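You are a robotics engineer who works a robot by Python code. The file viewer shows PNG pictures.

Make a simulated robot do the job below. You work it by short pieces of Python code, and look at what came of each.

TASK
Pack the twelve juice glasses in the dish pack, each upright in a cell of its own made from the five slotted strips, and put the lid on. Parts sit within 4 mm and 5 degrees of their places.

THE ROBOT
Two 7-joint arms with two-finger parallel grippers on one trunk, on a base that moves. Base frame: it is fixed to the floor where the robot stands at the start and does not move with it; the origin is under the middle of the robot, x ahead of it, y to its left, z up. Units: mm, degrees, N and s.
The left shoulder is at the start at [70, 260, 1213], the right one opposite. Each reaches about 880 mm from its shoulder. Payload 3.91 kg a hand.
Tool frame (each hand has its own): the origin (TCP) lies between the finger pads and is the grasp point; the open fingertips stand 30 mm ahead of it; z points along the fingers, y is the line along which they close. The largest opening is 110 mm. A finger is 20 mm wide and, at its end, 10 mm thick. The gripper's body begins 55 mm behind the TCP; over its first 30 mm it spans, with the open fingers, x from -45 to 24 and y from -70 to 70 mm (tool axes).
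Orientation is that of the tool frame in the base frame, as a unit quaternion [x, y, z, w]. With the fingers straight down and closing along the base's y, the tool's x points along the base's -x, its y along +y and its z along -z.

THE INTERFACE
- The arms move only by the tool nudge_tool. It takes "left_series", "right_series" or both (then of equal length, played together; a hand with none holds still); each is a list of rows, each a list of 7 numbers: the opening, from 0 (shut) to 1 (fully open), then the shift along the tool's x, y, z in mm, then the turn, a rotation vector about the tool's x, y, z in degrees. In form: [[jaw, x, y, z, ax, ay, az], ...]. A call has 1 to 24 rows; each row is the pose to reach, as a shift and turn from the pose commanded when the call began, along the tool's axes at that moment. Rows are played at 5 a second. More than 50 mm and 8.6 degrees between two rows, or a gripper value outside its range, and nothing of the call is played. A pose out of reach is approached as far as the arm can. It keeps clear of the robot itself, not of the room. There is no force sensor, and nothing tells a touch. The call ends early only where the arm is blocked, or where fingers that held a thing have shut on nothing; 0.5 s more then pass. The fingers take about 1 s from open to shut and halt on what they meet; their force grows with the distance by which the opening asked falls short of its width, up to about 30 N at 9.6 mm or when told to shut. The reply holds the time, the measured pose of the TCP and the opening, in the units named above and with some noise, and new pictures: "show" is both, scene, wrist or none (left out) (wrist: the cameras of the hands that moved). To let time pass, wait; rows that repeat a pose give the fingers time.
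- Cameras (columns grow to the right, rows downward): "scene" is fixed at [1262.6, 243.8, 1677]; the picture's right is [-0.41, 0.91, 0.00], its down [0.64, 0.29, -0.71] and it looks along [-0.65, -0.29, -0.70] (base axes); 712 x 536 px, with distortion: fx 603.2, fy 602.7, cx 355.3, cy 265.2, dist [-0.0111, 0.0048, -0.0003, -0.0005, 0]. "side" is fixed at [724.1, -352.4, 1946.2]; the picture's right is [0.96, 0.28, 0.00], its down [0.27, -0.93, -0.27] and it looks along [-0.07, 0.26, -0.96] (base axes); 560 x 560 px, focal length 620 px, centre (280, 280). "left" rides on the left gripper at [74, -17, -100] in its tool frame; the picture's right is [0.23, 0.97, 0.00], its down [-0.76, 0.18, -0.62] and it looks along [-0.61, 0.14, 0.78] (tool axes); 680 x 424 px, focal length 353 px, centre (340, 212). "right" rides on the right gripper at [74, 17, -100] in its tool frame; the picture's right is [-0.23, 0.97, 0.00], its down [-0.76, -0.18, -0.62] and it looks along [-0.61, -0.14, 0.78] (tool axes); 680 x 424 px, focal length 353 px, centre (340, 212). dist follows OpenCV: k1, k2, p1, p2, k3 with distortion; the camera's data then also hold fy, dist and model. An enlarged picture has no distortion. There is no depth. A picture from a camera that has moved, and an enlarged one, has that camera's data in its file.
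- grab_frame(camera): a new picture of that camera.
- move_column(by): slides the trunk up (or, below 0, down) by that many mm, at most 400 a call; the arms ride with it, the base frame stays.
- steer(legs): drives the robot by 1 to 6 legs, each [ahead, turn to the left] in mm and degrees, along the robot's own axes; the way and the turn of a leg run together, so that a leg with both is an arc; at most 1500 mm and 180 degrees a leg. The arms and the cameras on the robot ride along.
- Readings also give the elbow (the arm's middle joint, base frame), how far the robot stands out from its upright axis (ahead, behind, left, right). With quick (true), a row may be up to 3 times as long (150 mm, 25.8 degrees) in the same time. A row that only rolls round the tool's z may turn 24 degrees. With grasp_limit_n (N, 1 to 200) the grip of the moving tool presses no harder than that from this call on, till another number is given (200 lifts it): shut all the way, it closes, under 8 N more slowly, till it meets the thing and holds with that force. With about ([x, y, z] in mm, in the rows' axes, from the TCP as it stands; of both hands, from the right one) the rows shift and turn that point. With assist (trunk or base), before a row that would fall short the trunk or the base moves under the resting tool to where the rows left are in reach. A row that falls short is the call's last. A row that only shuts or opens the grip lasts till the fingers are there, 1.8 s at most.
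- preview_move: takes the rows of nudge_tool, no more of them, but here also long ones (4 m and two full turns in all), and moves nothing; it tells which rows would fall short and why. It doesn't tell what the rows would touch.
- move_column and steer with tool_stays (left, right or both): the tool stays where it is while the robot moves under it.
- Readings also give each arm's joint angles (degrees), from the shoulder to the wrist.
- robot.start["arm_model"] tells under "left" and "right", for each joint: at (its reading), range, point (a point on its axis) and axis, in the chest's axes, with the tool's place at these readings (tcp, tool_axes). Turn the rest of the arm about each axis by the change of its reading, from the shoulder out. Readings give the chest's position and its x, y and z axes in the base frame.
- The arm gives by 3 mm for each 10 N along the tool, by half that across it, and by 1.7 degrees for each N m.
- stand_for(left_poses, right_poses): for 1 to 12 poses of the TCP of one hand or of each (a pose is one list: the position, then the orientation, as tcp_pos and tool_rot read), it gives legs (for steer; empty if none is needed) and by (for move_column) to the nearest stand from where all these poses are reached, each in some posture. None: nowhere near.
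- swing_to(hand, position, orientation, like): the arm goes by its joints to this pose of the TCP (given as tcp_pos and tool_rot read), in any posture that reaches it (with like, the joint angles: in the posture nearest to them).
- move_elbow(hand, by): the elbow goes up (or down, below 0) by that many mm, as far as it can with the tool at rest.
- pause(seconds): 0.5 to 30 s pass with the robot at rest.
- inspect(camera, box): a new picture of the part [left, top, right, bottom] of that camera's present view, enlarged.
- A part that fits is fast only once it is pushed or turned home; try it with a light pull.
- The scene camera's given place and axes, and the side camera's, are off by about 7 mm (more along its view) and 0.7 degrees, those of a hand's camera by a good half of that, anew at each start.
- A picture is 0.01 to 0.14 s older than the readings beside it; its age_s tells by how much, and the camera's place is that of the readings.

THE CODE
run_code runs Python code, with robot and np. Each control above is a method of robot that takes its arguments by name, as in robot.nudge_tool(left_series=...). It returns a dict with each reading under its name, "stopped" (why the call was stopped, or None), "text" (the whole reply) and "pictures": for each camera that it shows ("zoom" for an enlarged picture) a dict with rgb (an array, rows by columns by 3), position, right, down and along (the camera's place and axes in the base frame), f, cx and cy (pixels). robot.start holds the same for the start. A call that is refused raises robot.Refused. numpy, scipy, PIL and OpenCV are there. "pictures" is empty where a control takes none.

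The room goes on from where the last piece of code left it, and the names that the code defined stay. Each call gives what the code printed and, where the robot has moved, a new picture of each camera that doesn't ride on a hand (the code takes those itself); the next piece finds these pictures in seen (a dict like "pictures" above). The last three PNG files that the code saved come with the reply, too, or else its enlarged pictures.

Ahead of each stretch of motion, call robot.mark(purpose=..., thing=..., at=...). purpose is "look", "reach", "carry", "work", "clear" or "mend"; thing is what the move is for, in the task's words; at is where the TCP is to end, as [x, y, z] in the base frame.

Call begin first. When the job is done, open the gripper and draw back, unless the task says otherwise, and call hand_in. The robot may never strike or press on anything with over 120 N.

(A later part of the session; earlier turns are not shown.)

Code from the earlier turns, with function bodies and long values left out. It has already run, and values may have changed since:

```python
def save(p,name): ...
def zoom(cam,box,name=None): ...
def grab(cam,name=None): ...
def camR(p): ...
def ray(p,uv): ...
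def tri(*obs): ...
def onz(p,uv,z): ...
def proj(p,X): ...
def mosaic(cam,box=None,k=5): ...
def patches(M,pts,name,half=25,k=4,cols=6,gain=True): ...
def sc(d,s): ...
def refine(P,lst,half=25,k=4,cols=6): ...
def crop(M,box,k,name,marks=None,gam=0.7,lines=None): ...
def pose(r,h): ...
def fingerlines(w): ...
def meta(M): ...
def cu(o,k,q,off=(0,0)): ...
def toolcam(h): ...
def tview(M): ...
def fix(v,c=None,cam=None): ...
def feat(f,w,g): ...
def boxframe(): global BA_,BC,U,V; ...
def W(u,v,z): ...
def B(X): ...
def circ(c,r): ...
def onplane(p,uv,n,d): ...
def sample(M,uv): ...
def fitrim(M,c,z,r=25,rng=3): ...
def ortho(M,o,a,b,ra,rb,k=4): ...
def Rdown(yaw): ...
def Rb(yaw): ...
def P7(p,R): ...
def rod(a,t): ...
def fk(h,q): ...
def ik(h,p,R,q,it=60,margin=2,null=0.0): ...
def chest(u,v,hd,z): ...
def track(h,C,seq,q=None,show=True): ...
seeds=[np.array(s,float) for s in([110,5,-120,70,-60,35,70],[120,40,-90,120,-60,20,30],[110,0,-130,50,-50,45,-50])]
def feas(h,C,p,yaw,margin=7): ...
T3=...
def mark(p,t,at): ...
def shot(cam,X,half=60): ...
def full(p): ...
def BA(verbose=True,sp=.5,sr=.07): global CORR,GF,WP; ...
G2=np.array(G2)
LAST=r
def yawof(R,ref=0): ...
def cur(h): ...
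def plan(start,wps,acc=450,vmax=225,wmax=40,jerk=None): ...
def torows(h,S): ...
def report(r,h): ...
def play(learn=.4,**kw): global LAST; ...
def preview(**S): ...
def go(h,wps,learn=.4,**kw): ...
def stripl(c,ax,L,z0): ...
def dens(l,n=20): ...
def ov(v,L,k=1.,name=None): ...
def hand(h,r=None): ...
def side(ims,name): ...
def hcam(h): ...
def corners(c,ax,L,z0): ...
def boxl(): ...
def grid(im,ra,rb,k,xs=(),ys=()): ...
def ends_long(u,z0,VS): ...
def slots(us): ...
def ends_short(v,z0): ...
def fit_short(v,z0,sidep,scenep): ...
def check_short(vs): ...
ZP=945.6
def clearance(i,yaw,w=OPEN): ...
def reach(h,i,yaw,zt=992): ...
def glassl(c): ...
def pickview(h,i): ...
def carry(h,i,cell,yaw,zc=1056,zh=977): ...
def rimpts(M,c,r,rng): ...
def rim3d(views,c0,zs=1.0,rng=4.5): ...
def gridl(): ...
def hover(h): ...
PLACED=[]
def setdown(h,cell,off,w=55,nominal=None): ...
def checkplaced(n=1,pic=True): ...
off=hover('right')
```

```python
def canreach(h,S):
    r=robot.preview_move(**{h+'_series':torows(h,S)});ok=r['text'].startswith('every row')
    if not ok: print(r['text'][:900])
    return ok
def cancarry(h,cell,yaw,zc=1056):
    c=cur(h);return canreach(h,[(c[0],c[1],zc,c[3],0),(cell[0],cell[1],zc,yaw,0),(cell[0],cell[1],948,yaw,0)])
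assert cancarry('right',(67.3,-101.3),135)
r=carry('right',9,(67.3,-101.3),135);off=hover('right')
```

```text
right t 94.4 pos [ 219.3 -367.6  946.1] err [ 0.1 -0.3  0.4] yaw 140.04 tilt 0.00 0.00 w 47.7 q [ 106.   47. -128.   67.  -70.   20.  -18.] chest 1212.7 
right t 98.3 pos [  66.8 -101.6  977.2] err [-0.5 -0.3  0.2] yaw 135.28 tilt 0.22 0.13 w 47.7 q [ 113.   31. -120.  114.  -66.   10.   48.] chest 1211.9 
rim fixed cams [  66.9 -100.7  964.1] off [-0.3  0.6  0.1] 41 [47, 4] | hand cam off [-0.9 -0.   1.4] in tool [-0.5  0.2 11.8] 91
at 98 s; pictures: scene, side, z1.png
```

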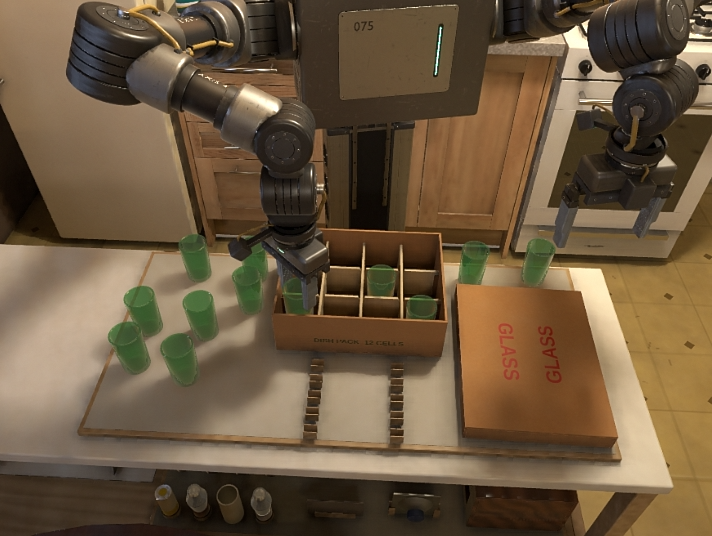

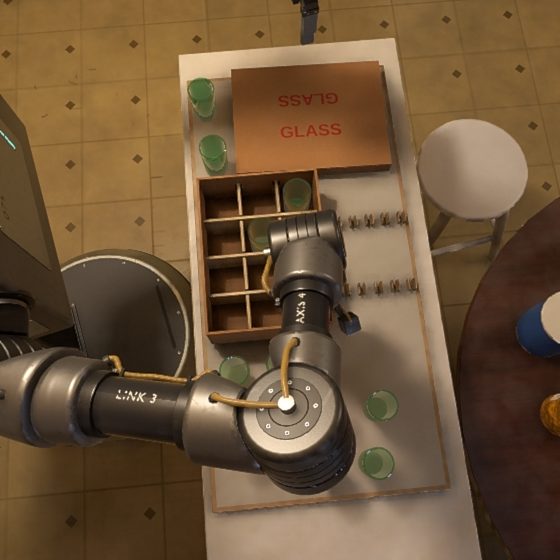

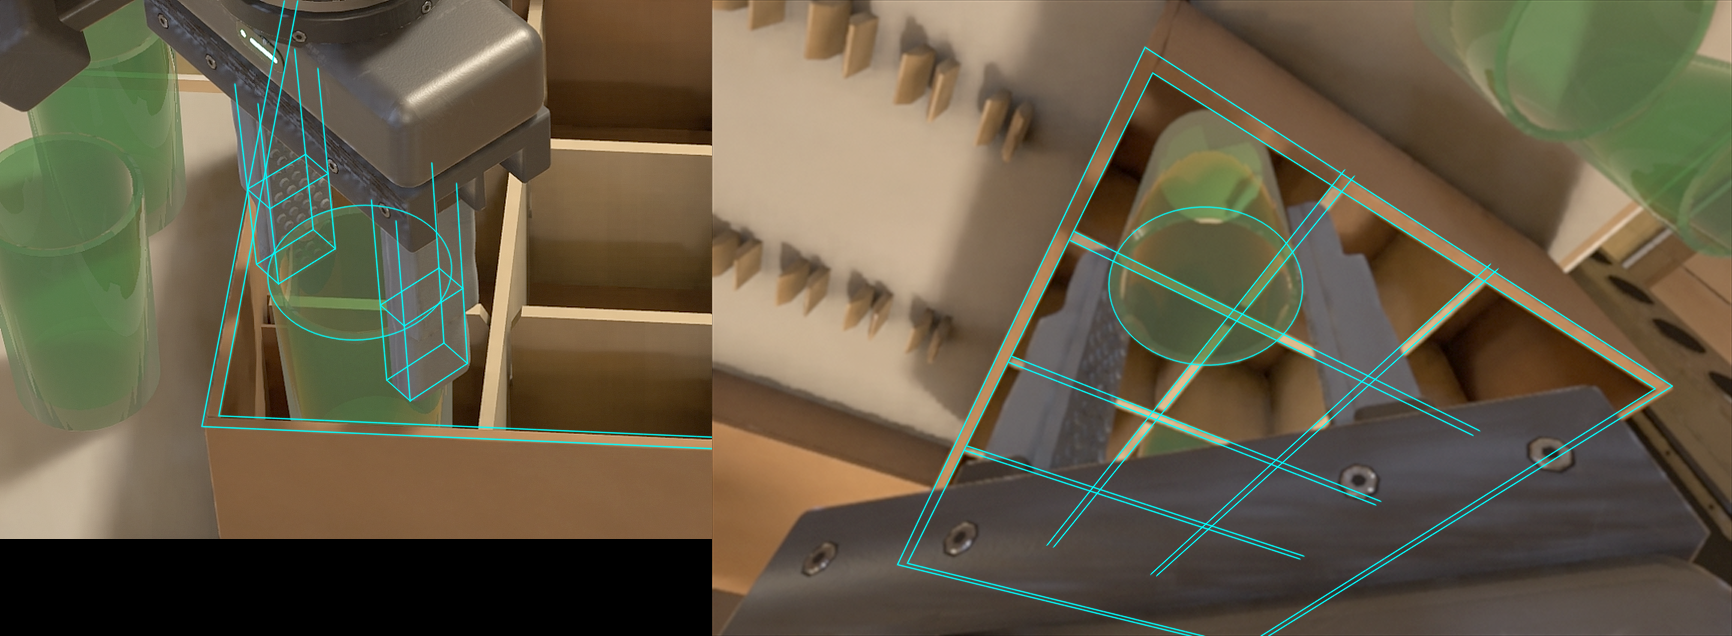

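```python
setdown('right',(67.4,-101.4),off*.6,53.5,(68,-102))
r=reach('right',8,170);checkplaced()
def pickok(h,i):
    X=W(*G2[i]);g,n,m=rim3d([fix(shot(h,X,110))],X,.2);p,R=pose(LAST,h);t=R.T@(g-p);print('glass in tool',t,n)
    return n>40 and abs(t[0])<3.5 and abs(t[1])<4 and 8<t[2]<17
assert pickok('right',8) and cancarry('right',(68,34.3),180)
r=carry('right',8,(68,34.3),180);off=hover('right')
```

```text
right t 99.5 pos [  67.3 -102.6  948.6] err [-0.3 -0.8 -0.2] yaw 135.28 tilt 0.22 0.13 w 47.7 q [ 110.   31. -121.  114.  -65.    7.   48.] chest 1211.9 
right t 100.3 pos [  67.6 -102.6  948.4] err [ 0.  -0.9 -0.4] yaw 135.28 tilt 0.22 0.13 w 54.0 q [ 110.   31. -121.  114.  -65.    7.   48.] chest 1211.9 
right t 103.4 pos [ 149.9 -365.7  945.6] err [ 0.1 -0.5  0. ] yaw 169.94 tilt 0.20 0.30 w 67.6 q [ 113.   57. -130.   90.  -70.   12.  -36.] chest 1212.2 
placed (68, -102) [  67.3 -103.   937.2] 176 [85, 114]
glass in tool [-0.9 -0.4 13. ] 109
right t 105.0 pos [ 150.1 -366.1  945.2] err [ 0.3 -0.8 -0.4] yaw 169.94 tilt 0.06 0.22 w 47.9 q [ 113.   57. -130.   90.  -70.   12.  -36.] chest 1212.2 
right t 109.4 pos [ 67.9  32.9 978.4] err [-0.1 -1.4  1.4] yaw 180.02 tilt -0.13 -0.09 w 47.9 q [ 109.   12. -114.  100.  -67.   15.   10.] chest 1212.3 
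rim fixed cams [ 65.6  34.1 964.2] off [-2.4 -0.1  0.1] 57 [85, 0] | hand cam off [-1.3 -1.5  3.6] in tool [-1.2  0.3 10.6] 99
at 109 s; pictures: scene, side, z3.png, z1.png
```

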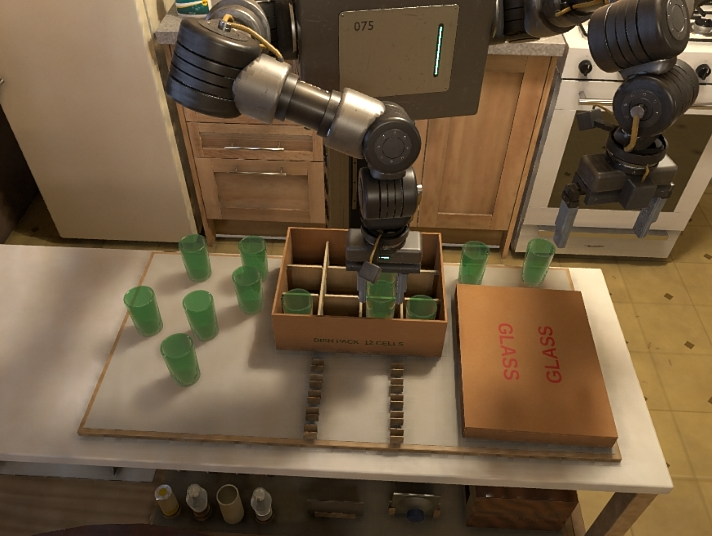

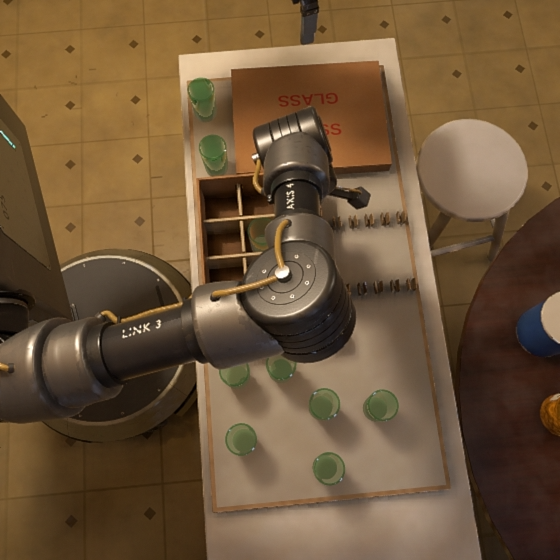

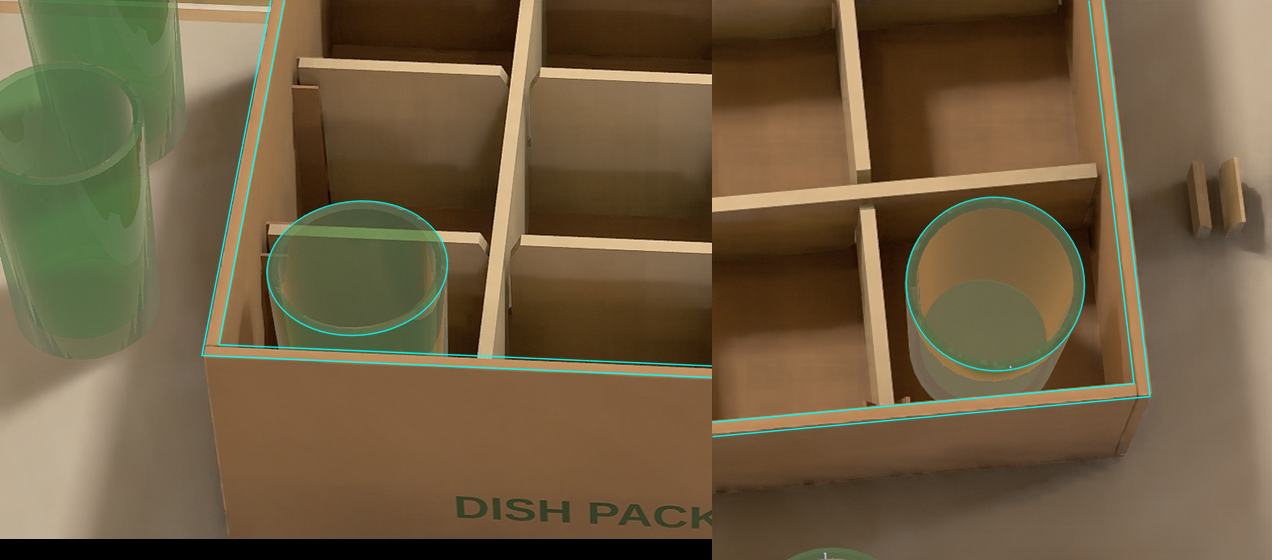

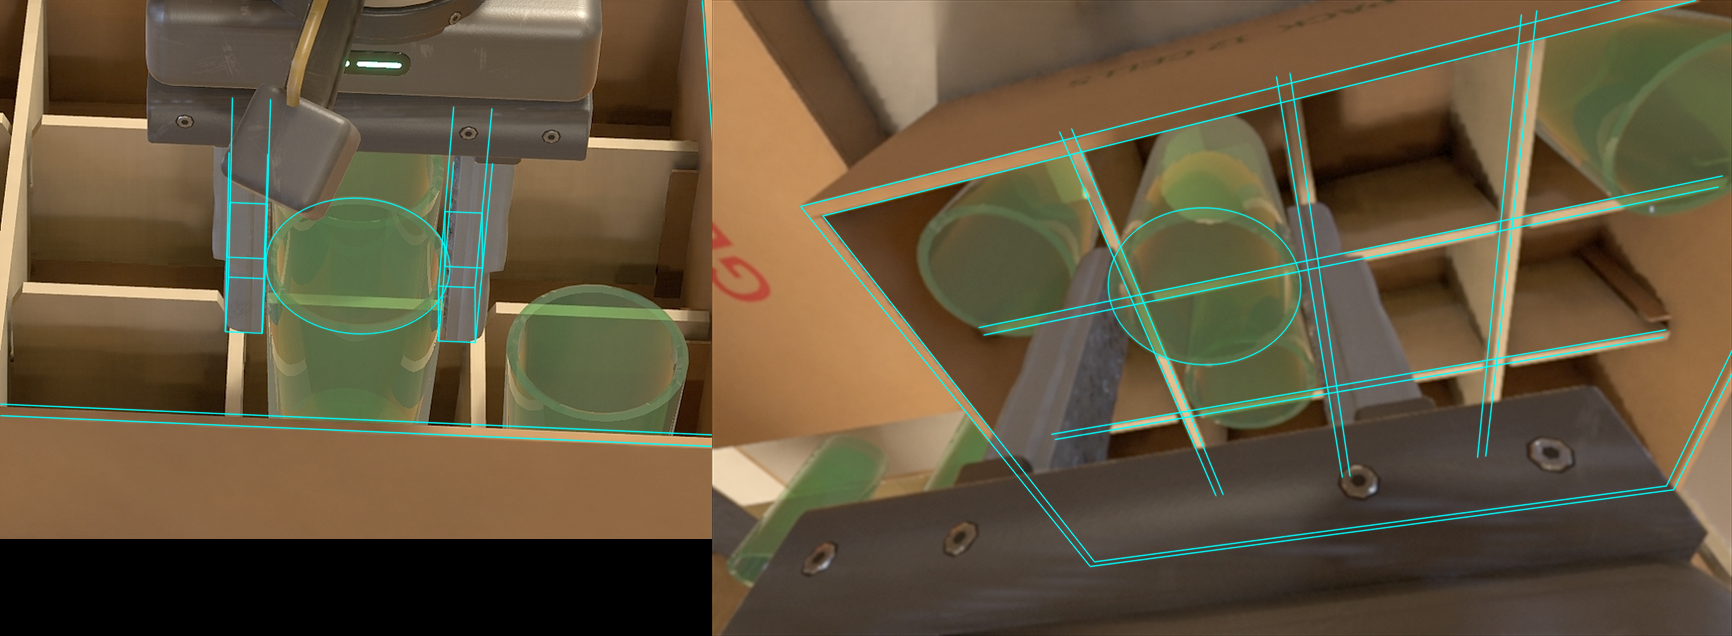

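```python
setdown('right',(68.2,34.3),np.array([-1.3,-.2]),54,(68,34))
r=reach('right',6,180);checkplaced()
assert pickok('right',6) and cancarry('right',(-68,34.3),180)
r=carry('right',6,(-68,34.3),180);off=hover('right')
```

```text
right t 110.7 pos [ 70.2  34.8 948.6] err [ 0.7  0.3 -0.2] yaw 180.02 tilt -0.13 -0.09 w 47.9 q [ 106.   12. -116.   98.  -66.   12.    9.] chest 1212.3 
right t 112.1 pos [ 70.4  34.7 949. ] err [0.9 0.2 0.2] yaw 180.02 tilt -0.13 -0.09 w 53.6 q [ 106.   12. -116.   98.  -66.   12.    9.] chest 1212.3 
right t 115.3 pos [ 168.1 -277.5  945.9] err [-0.8 -0.2  0.3] yaw 180.02 tilt -0.27 -0.18 w 66.9 q [ 110.   47. -127.   90.  -68.   14.  -36.] chest 1212.2 
placed (68, 34) [ 69.8  35.2 936.5] 167 [89, 116]
glass in tool [-0.2 -0.5 13.5] 102
right t 116.7 pos [ 168.6 -276.6  945.6] err [-0.2  0.7 -0. ] yaw 180.02 tilt 0.34 -0.06 w 48.4 q [ 110.   47. -127.   90.  -68.   13.  -35.] chest 1212.2 
right t 121.0 pos [-67.9  33.1 978.3] err [ 0.1 -1.2  1.3] yaw 180.02 tilt 0.25 0.07 w 48.6 q [ 111.    8. -110.  126.  -65.    7.   39.] chest 1212.9 
rim fixed cams [-68.   33.7 964.5] off [ 0.  -0.5  0.4] 68 [92, 0] | hand cam off [-0.5 -1.   1.6] in tool [-0.6 -0.  12.6] 111
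at 121 s; pictures: scene, side, z3.png, z1.png
```

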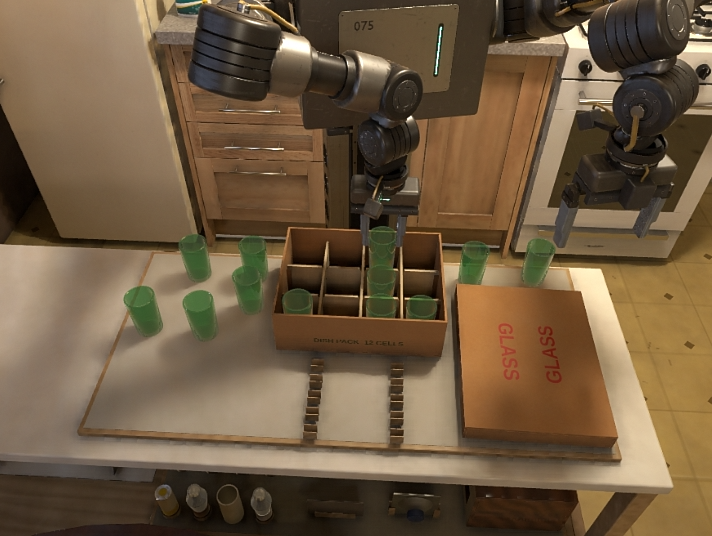

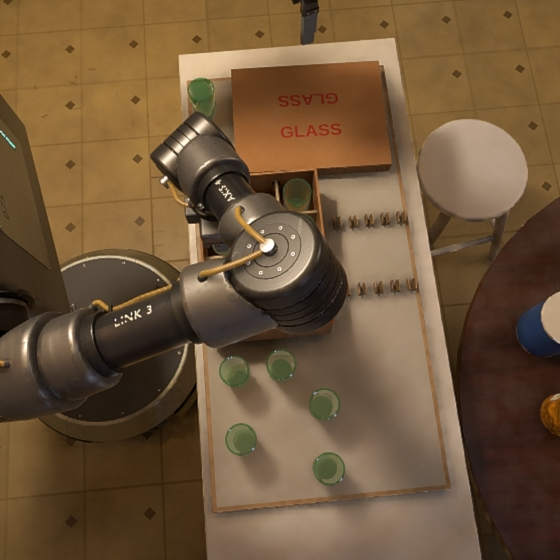

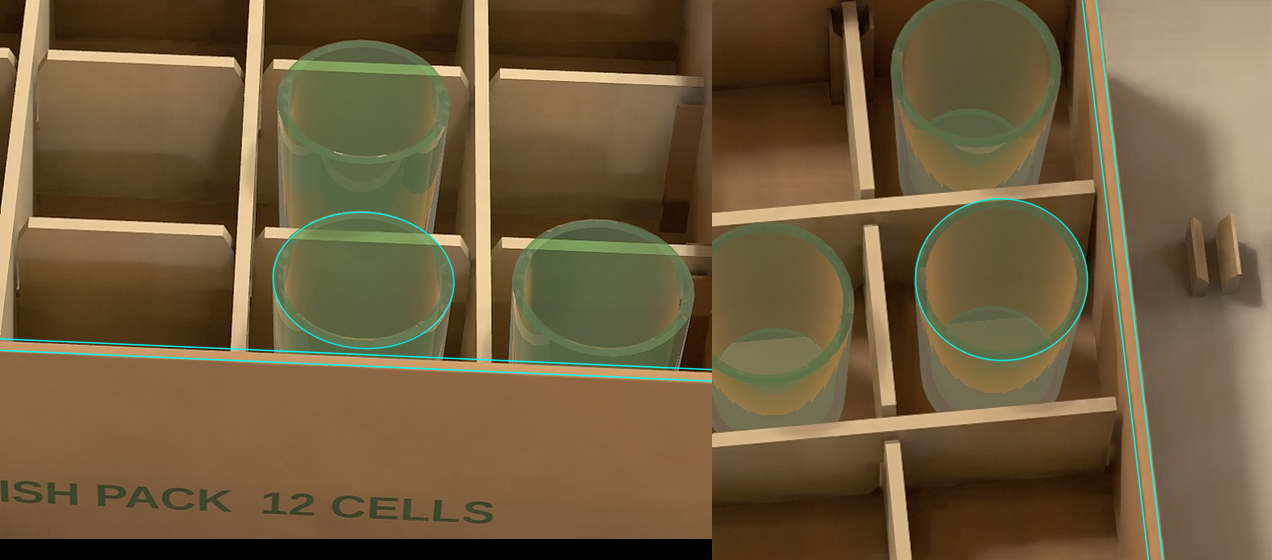

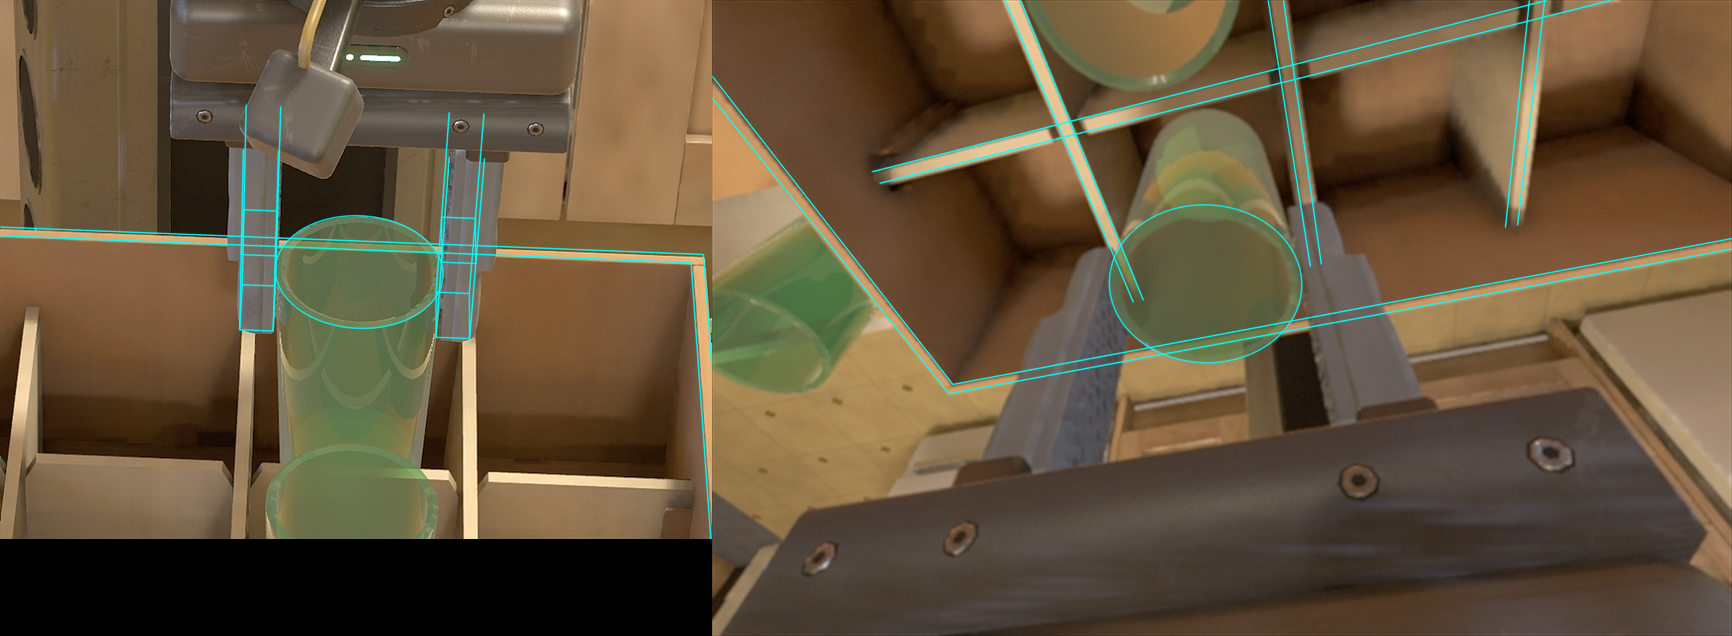

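```python
setdown('right',(-68.3,34.3),np.array([0,0]),54,(-68,34))
r=reach('right',7,180);checkplaced()
assert pickok('right',7) and cancarry('right',(68.2,-33.7),180)
r=carry('right',7,(68.2,-33.7),180);off=hover('right')
```

```text
right t 122.2 pos [-67.3  34.2 949.7] err [ 1.  -0.1  0.9] yaw 180.02 tilt 0.23 -0.04 w 48.6 q [ 108.    7. -113.  125.  -64.    3.   38.] chest 1213.2 
right t 123.2 pos [-68.4  34.7 948. ] err [-0.1  0.4 -0.8] yaw 180.02 tilt 0.16 0.20 w 55.9 q [ 108.    7. -113.  125.  -63.    3.   38.] chest 1213.0 
right t 126.8 pos [  73.2 -364.9  945.5] err [ 1.2  1.1 -0.1] yaw 180.25 tilt 0.13 0.09 w 66.9 q [ 118.   67. -130.  109.  -73.    5.  -38.] chest 1214.5 
placed (-68, 34) [-67.7  35.  936.5] 173 [94, 115]
glass in tool [-2.1  1.8 12.8] 120
right t 128.2 pos [  73.1 -366.   945. ] err [ 0.9 -0.2 -0.6] yaw 180.25 tilt 0.15 0.20 w 47.7 q [ 118.   67. -130.  109.  -73.    5.  -38.] chest 1214.5 
right t 132.2 pos [ 68.4 -34.1 976.2] err [ 0.2 -0.4 -0.8] yaw 180.25 tilt 0.11 -0.02 w 47.7 q [ 112.   21. -118.  108.  -65.   12.    8.] chest 1213.4 
rim fixed cams [ 67.1 -33.6 964.3] off [-1.2  0.2  0.4] 66 [97, 0] | hand cam off [-1.7  0.1  1.2] in tool [-1.9 -0.5 11. ] 101
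at 132 s; pictures: scene, side, z3.png, z1.png
```

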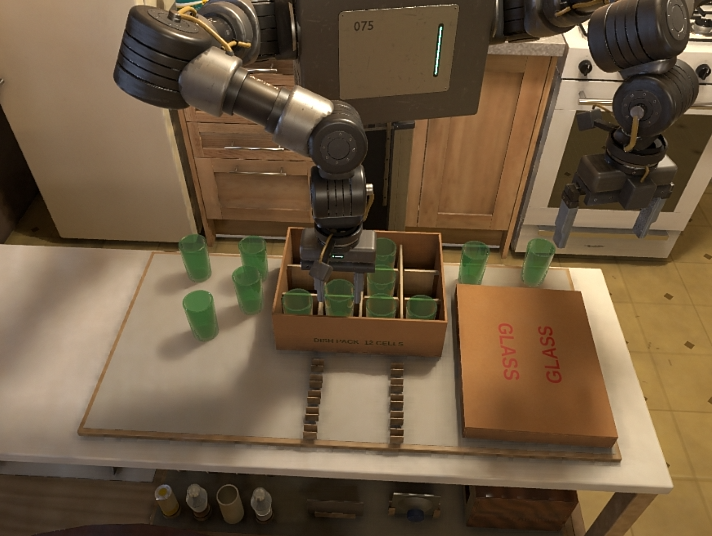

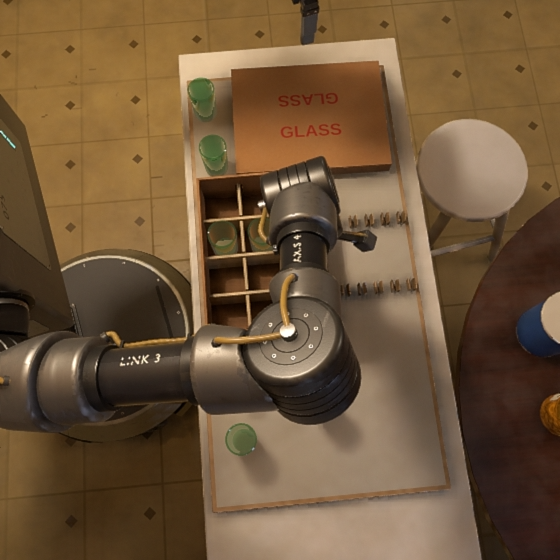

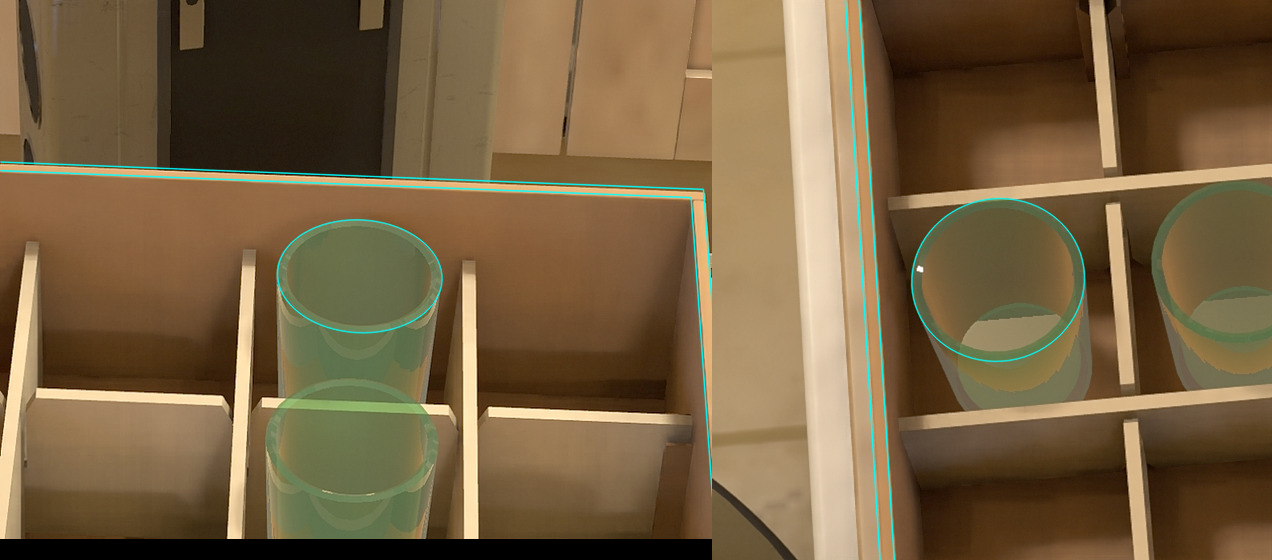

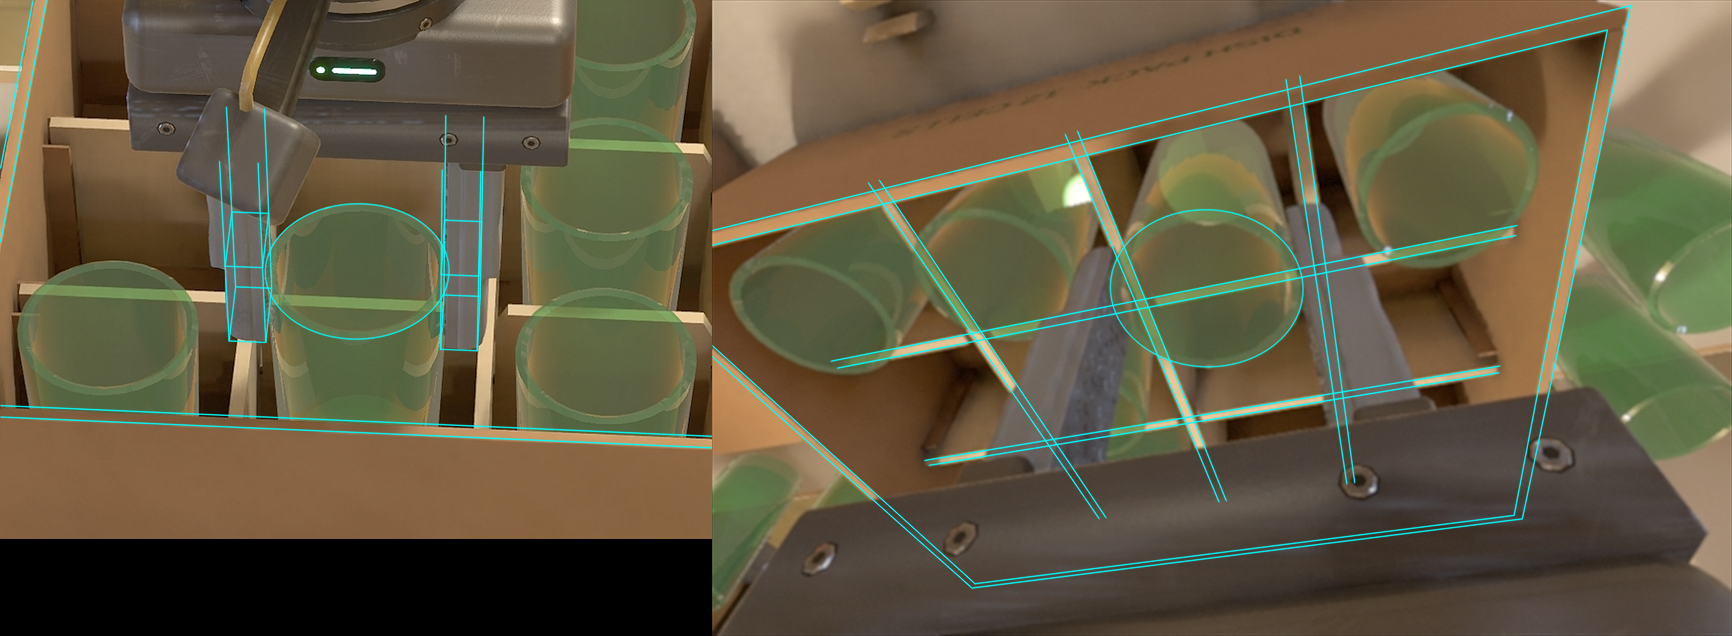

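```python
setdown('right',(68.2,-33.8),np.array([-.9,0]),54,(68,-34))
r=reach('right',5,150);checkplaced()
assert pickok('right',5) and cancarry('right',(0,-33.8),135)
r=carry('right',5,(0,-33.8),135);off=hover('right')
```

```text
right t 133.7 pos [ 69.8 -33.2 949.6] err [0.7 0.6 0.8] yaw 180.25 tilt 0.11 -0.02 w 47.7 q [ 108.   21. -120.  107.  -64.   10.    7.] chest 1213.4 
right t 134.5 pos [ 68.9 -33.2 948.6] err [-0.2  0.6 -0.2] yaw 179.66 tilt 0.13 0.09 w 55.7 q [ 108.   21. -119.  107.  -64.    9.    8.] chest 1213.4 
right t 137.5 pos [  76.3 -266.7  945.8] err [ 0.2 -0.2  0.2] yaw 150.08 tilt -0.05 0.15 w 68.9 q [ 115.   54. -129.  114.  -68.    6.   10.] chest 1212.9 
placed (68, -34) [ 68.2 -34.3 937.1] 187 [91, 116]
glass in tool [-1.7 -1.  12.6] 105
right t 139.1 pos [  76.  -267.3  945.4] err [-0.1 -0.8 -0.2] yaw 150.08 tilt -0.05 0.15 w 47.1 q [ 115.   54. -129.  114.  -68.    6.   10.] chest 1212.9 
right t 142.7 pos [ -0.8 -35.  976.5] err [-0.8 -1.2 -0.5] yaw 135.03 tilt 0.06 0.10 w 47.0 q [ 111.   21. -114.  123.  -66.    8.   67.] chest 1213.9 
rim fixed cams [ -0.3 -33.6 964. ] off [-0.3  0.4  0.1] 53 [65, 0] | hand cam off [-0.2 -0.3  0.9] in tool [-0.1 -0.9 11.6] 92
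at 143 s; pictures: scene, side, z3.png, z1.png
```

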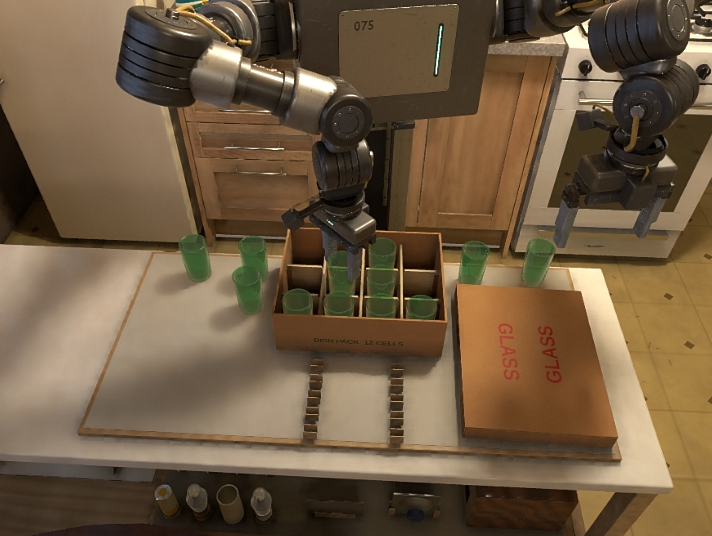

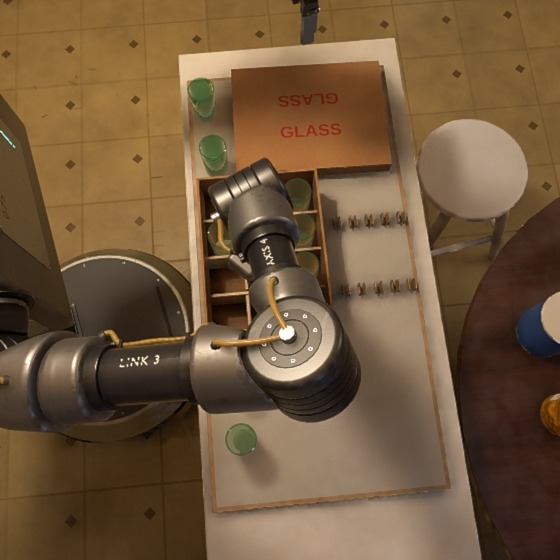

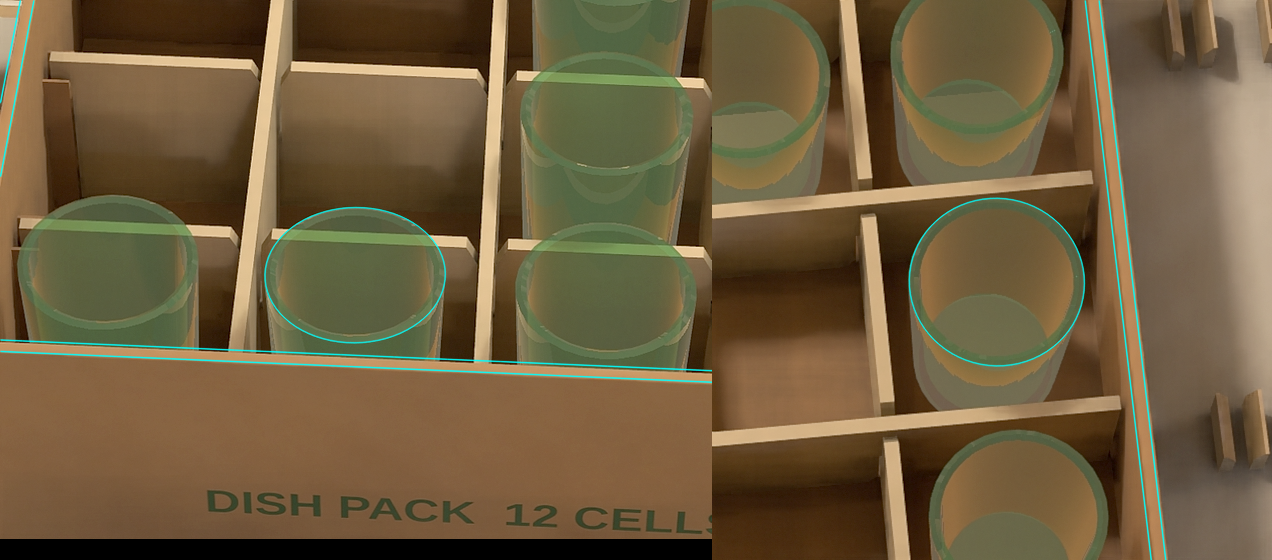

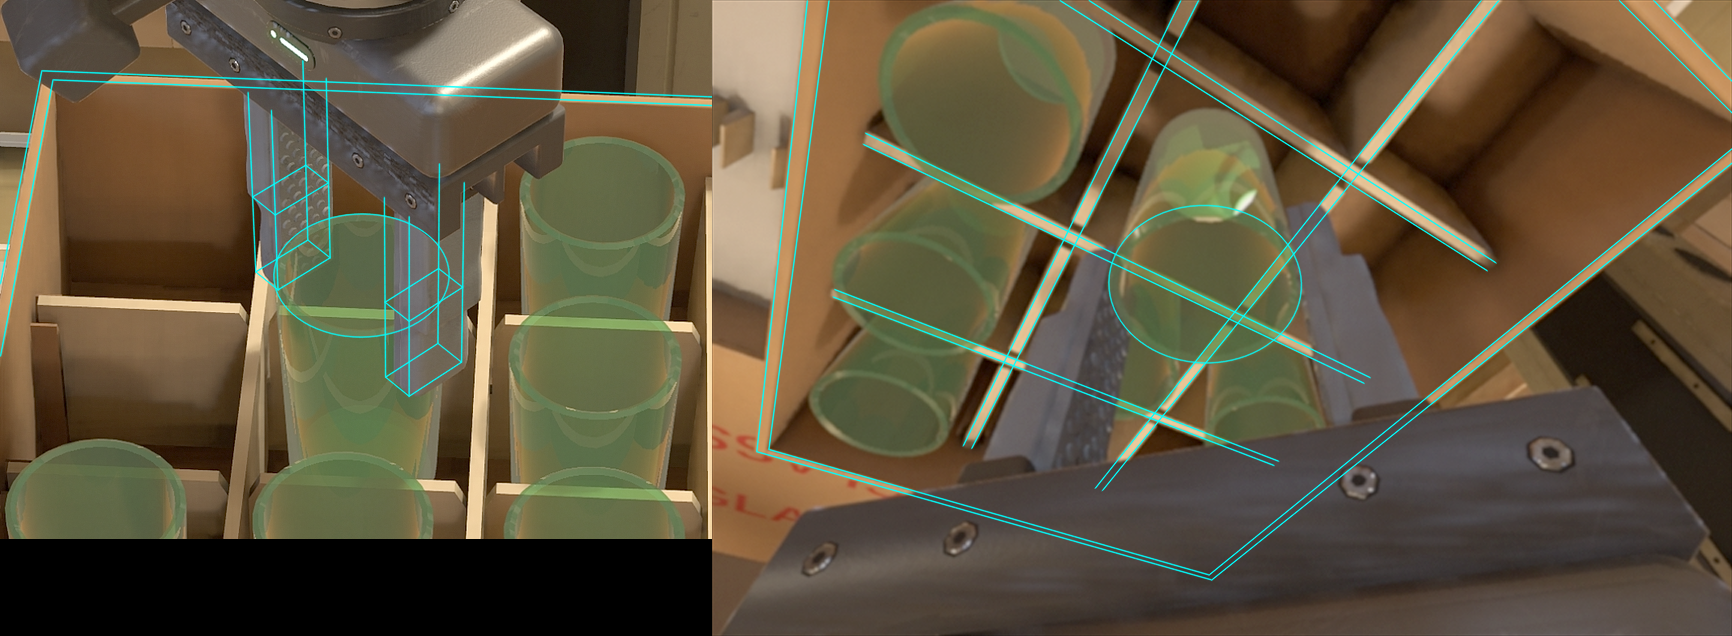

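```python
setdown('right',(0,-33.8),np.array([0,0]),55,(0,-34))
assert canreach('right',[(0,-34,1000,135,55),(13,-197,996,135,68),(13,-197,945,135,68),(13,-197,1056,135,68),(0,-102,1056,115,68),(0,-102,948,115,68)])
r=reach('right',2,135);checkplaced()
assert pickok('right',2)
r=carry('right',2,(0,-102),115);off=hover('right')
```

```text
right t 144.1 pos [ -0.8 -32.7 948.9] err [-0.8  1.1  0.1] yaw 135.03 tilt 0.06 0.10 w 47.0 q [ 108.   20. -117.  122.  -64.    4.   67.] chest 1213.3 
right t 144.8 pos [ -0.5 -33.1 948.7] err [-0.5  0.7 -0.1] yaw 135.03 tilt 0.06 0.10 w 55.2 q [ 108.   20. -117.  122.  -64.    4.   66.] chest 1213.3 
right t 147.5 pos [  12.6 -197.5  945.2] err [-0.1 -0.6 -0.4] yaw 134.92 tilt 0.29 -0.19 w 68.1 q [ 112.   46. -124.  130.  -68.    1.   47.] chest 1213.0 
placed (0, -34) [ -0.3 -33.  936.9] 189 [96, 114]
glass in tool [-0.1 -0.1 12.3] 112
right t 148.9 pos [  13.  -197.5  944.9] err [ 0.2 -0.5 -0.7] yaw 134.92 tilt 0.19 -0.13 w 49.3 q [ 112.   47. -124.  130.  -68.    1.   47.] chest 1213.0 
right t 152.0 pos [  -1.2 -102.   977.1] err [-1.2 -0.   0.1] yaw 115.03 tilt -0.08 -0.08 w 49.3 q [ 114.   32. -118.  129.  -66.    6.   82.] chest 1212.9 
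rim fixed cams [   0.7 -101.8  964.9] off [0.8 0.2 0.9] 48 [52, 1] | hand cam off [ 0.4 -0.6  1.6] in tool [ 1.1 -1.1 11.5] 102
at 152 s; pictures: scene, side, z3.png, z1.png
```

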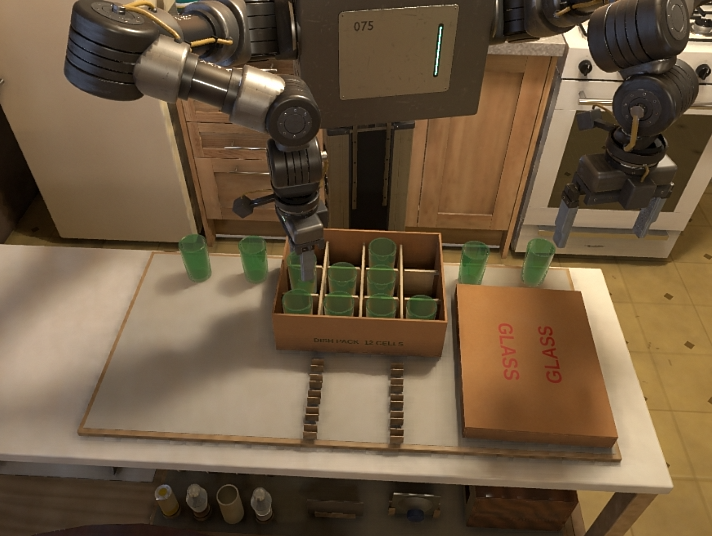

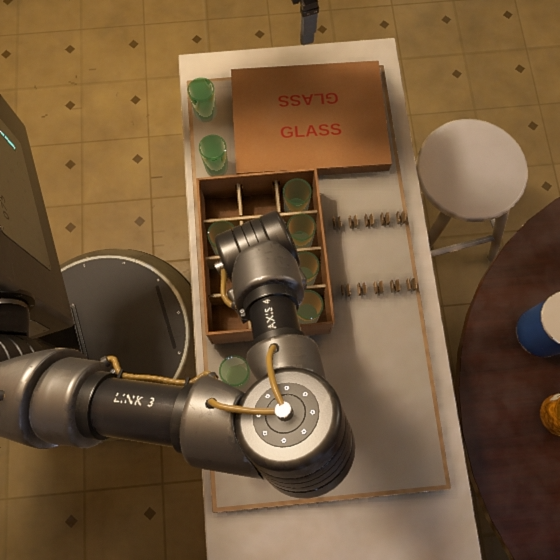

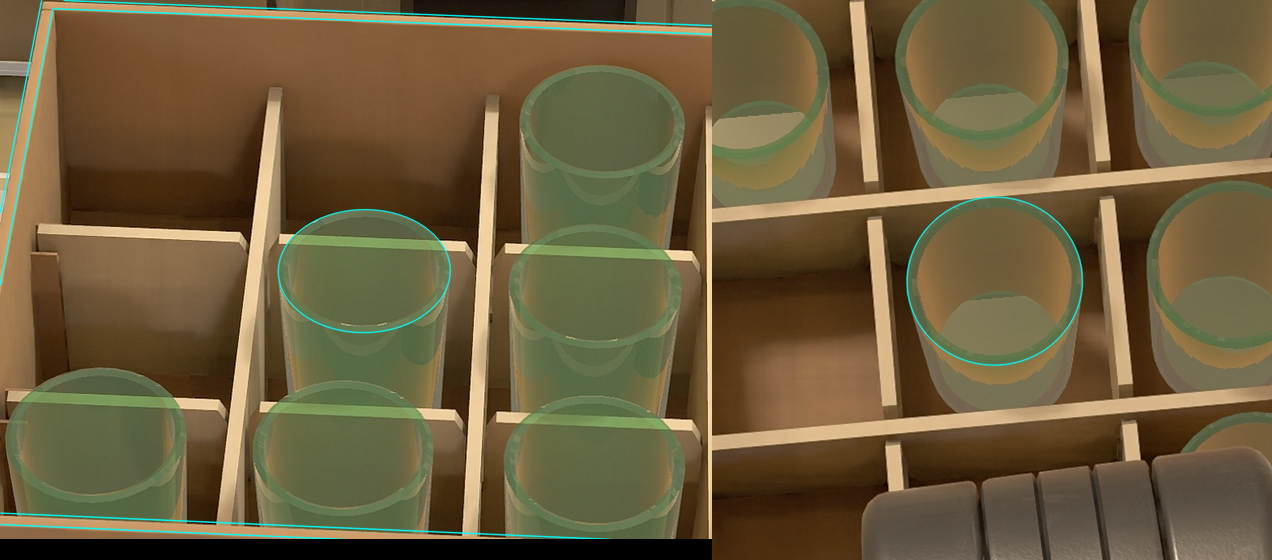

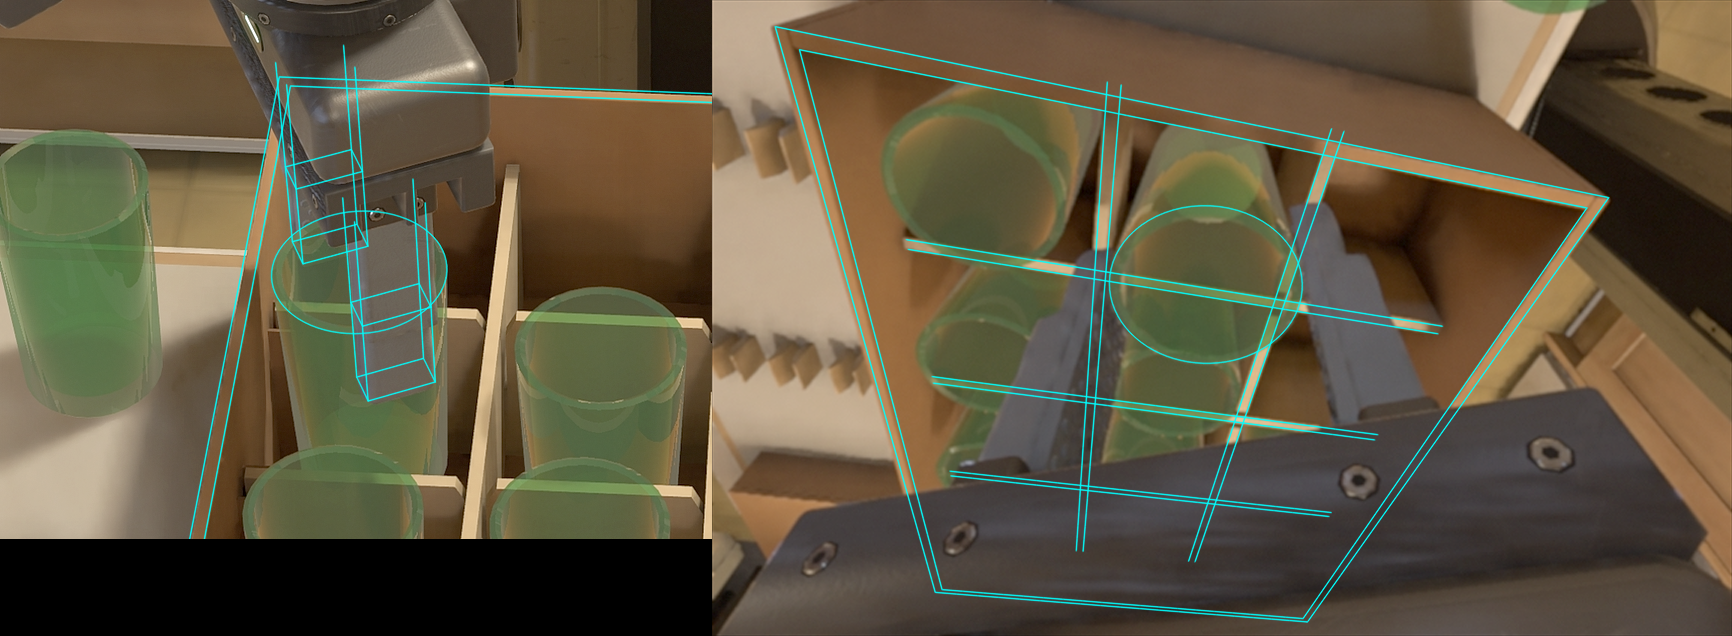

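```python
setdown('right',(0,-102),np.array([0.2,0]),54,(0,-102))
print(canreach('right',[(0,-102,1000,115,55),(-64,-200,996,135,68),(-64,-200,945,135,68),(-64,-200,1056,135,68),(-68,-102,1056,135,68),(-68,-102,948,135,68)]))
Cp=np.array(LAST['chest position']);CR_=np.array(LAST['chest axes']).T;print(B(Cp))
TT=[('right',(-64,-200,1056),135),('right',(-64,-200,945),135),('right',(-61,-309,1056),180),('right',(-68,-102,1056),135),('left',(-88,323,1056),-135),('left',(-74,203,1056),-115),('left',(-68,102,1056),-135),('left',(-68,102,948),-135),('left',(0,102,1056),-115),('left',(0,102,948),-115)]+T3
for z in(1213,1330,1380,1420):
    print(z)
    for h,p,y in TT:
        q,e=ik(h,CR_.T@(W(*p)-[Cp[0],Cp[1],z]),CR_.T@Rb(y),seeds[0] if h=='right' or y>-200 else seeds[2],80,2);print('  ',h,p,y,np.round(q),round(e,1))
```

```text
right t 153.3 pos [  -0.9 -102.4  949.7] err [-0.7 -0.4  0.9] yaw 115.03 tilt -0.08 -0.08 w 49.3 q [ 110.   31. -119.  128.  -66.    2.   81.] chest 1213.0 
right t 153.8 pos [  -0.7 -102.4  949.4] err [-0.5 -0.4  0.6] yaw 115.03 tilt 0.00 0.00 w 54.2 q [ 110.   31. -119.  128.  -66.    2.   81.] chest 1212.9 
right hand would fall short: row 2, 3, 4, 5 (row 2: joint 3, 4 at its end (1 is at the shoulder); short by 24.0 mm and 4.0 degrees; another posture of the arm reaches the last pose; with assist the robot looks for a place from which the rows are in reach)
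False
[-458.3   16.5 1212.9]
1213
   right (-64, -200, 1056) 135 [ 146.   38. -145.  142.  -50.   18.   57.] 20.5
   right (-64, -200, 945) 135 [ 123.   38. -145.  142.  -49.   -6.   57.] 12.8
   right (-61, -309, 1056) 180 [ 155.   64. -145.  142.  -75.   20.   -9.] 10.9
   right (-68, -102, 1056) 135 [ 146.   16. -145.  142.  -31.   14.   74.] 0.7
   left (-88, 323, 1056) -135 [ 129.   29. -123.  127.  -60.   20.   35.] 0.0
   left (-74, 203, 1056) -115 [ 124.   13. -111.  122.  -62.   21.   70.] 0.0
   left (-68, 102, 1056) -135 [ 124.   -2. -109.  113.  -58.   24.   58.] 0.0
   left (-68, 102, 948) -135 [ 112.   -6. -117.  112.  -55.   10.   58.] 0.0
   left (0, 102, 1056) -115 [ 121.   -4. -112.   97.  -61.   28.   64.] 0.0
   left (0, 102, 948) -115 [ 110.   -7. -119.   97.  -57.   16.   65.] 0.0
   right (110, 158, 885) 90 [  96.  -11. -123.   60.  -62.   22.   88.] 0.0
   right (122, 0, 990) 180 [ 120.    9. -137.   94.  -46.   26.    6.] 0.0
   left (115, 402, 885) -90 [ 101.   14. -138.   66.  -51.   27.   44.] 0.0
   left (-122, 0, 990) 0 [101. -19. -96.  84. -82.  20. 170.] 94.8
   left (115, 402, 885) -270 [ 103.   12. -145.   68.  -43.   30. -130.] 0.0
   left (-122, 0, 990) -180 [ 122.  -20. -110.  111.  -50.   17.   28.] 0.0
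   right (-122, 0, 990) 0 [ 93.  25. -92. 111. -82.  16. 170.] 176.7
   left (122, 0, 990) -180 [ 99. -21. -98.  49. -82.  13. -32.] 37.5
1330
   right (-64, -200, 1056) 135 [ 122.   38. -145.  142.  -49.   -7.   57.] 11.3
   right (-64, -200, 945) 135 [  96.   42. -135.  134.  -55.  -24.   51.] 0.0
   right (-61, -309, 1056) 180 [ 129.   66. -145.  142.  -67.   -5.   -9.] 0.9
   right (-68, -102, 1056) 135 [ 111.   26. -123.  141.  -61.   -5.   77.] 0.0
   left (-88, 323, 1056) -135 [ 114.   26. -130.  125.  -54.    3.   34.] 0.0
   left (-74, 203, 1056) -115 [ 110.    9. -120.  121.  -58.    4.   69.] 0.0
   left (-68, 102, 1056) -135 [ 111.   -6. -118.  112.  -55.    9.   57.] 0.0
   left (-68, 102, 948) -135 [  98.   -9. -127.  104.  -51.   -1.   52.] 0.1
   left (0, 102, 1056) -115 [ 109.   -7. -119.   96.  -57.   15.   65.] 0.0
   left (0, 102, 948) -115 [  96.  -10. -127.   89.  -52.    7.   61.] 0.0
   right (110, 158, 885) 90 [  82.  -16. -131.   43.  -56.   21.   82.] 0.0
   right (122, 0, 990) 180 [ 107.    6. -142.   89.  -40.   17.    6.] 0.0
   left (115, 402, 885) -90 [  86.    9. -141.   52.  -44.   26.   42.] 0.0
   left (-122, 0, 990) 0 [ 79. -16. -98.  85. -82.  -4. 170.] 72.8
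   left (115, 402, 885) -270 [  88.    8. -145.   53.  -40.   27. -134.] 0.0
   left (-122, 0, 990) -180 [  97.  -21. -113.  104.  -63.    1.   21.] 0.0
   right (-122, 0, 990) 0 [ 62.  30. -81. 115. -82. -16. 170.] 140.3
   left (122, 0, 990) -180 [  87.  -21. -107.   47.  -75.   10.  -34.] 51.8
1380
   right (-64, -200, 1056) 135 [ 106.   43. -132.  141.  -60.  -16.   58.] 0.0
   right (-64, -200, 945) 135 [  89.   40. -137.  127.  -49.  -27.   45.] 0.0
   right (-61, -309, 1056) 180 [ 117.   65. -144.  138.  -62.  -14.  -13.] 0.0
   right (-68, -102, 1056) 135 [ 103.   24. -127.  137.  -59.  -13.   73.] 0.0
   left (-88, 323, 1056) -135 [ 108.   25. -133.  122.  -52.   -3.   32.] 0.0
   left (-74, 203, 1056) -115 [ 104.    8. -124.  118.  -56.   -1.   67.] 0.0
   left (-68, 102, 1056) -135 [ 105.   -8. -122.  109.  -54.    4.   55.] 0.1
   left (-68, 102, 948) -135 [  91.  -11. -131.   98.  -49.   -4.   49.] 0.0
   left (0, 102, 1056) -115 [ 103.   -8. -123.   94.  -55.   11.   63.] 0.0
   left (0, 102, 948) -115 [  90.  -11. -130.   83.  -50.    5.   58.] 0.0
   right (110, 158, 885) 90 [  74.  -21. -140.   29.  -51.   27.   80.] 0.1
   right (122, 0, 990) 180 [ 101.    5. -144.   85.  -38.   15.    5.] 0.0
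   left (115, 402, 885) -90 [  79.    6. -143.   41.  -41.   29.   41.] 0.0
   left (-122, 0, 990) 0 [ 71. -15. -98.  84. -82. -14. 170.] 55.0
   left (115, 402, 885) -270 [  79.    6. -145.   41.  -39.   29. -138.] 0.0
   left (-122, 0, 990) -180 [  89.  -21. -116.   99.  -65.   -5.   16.] 0.0
   right (-122, 0, 990) 0 [ 53.  28. -79. 112. -82. -27. 170.] 116.6
   left (122, 0, 990) -180 [  80.  -21. -103.   43.  -72.    1.  -38.] 50.7
1420
   right (-64, -200, 1056) 135 [  99.   42. -134.  137.  -57.  -21.   54.] 0.0
   right (-64, -200, 945) 135 [  84.   39. -138.  122.  -44.  -29.   40.] 0.0
   right (-61, -309, 1056) 180 [ 109.   64. -145.  134.  -55.  -19.  -17.] 0.0
   right (-68, -102, 1056) 135 [  98.   23. -130.  133.  -57.  -18.   70.] 0.0
   left (-88, 323, 1056) -135 [ 103.   23. -135.  119.  -49.   -7.   30.] 0.0
   left (-74, 203, 1056) -115 [  99.    7. -126.  114.  -54.   -5.   65.] 0.0
   left (-68, 102, 1056) -135 [ 100.   -9. -125.  106.  -52.    0.   53.] 0.1
   left (-68, 102, 948) -135 [  86.  -12. -134.   93.  -47.   -6.   46.] 0.0
   left (0, 102, 1056) -115 [  98.   -9. -125.   90.  -53.    8.   62.] 0.1
   left (0, 102, 948) -115 [  85.  -13. -133.   78.  -48.    4.   55.] 0.0
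   right (110, 158, 885) 90 [  69.  -21. -145.   26.  -45.   28.   82.] 11.4
   right (122, 0, 990) 180 [  95.    4. -145.   80.  -36.   13.    3.] 0.0
   left (115, 402, 885) -90 [  68.   -0. -145.   19.  -42.   37.   34.] 0.1
   left (-122, 0, 990) 0 [ 66. -14. -99.  82. -82. -21. 170.] 37.5
   left (115, 402, 885) -270 [  68.   -0. -145.   19.  -42.   37. -146.] 0.1
   left (-122, 0, 990) -180 [  83.  -21. -119.   94.  -64.   -9.   12.] 0.0
   right (-122, 0, 990) 0 [ 48.  25. -79. 109. -82. -34. 170.] 95.3
   left (122, 0, 990) -180 [ 60. -21. -39.  22. -71. -63. -82.] 70.4
at 154 s; pictures: scene, side
```

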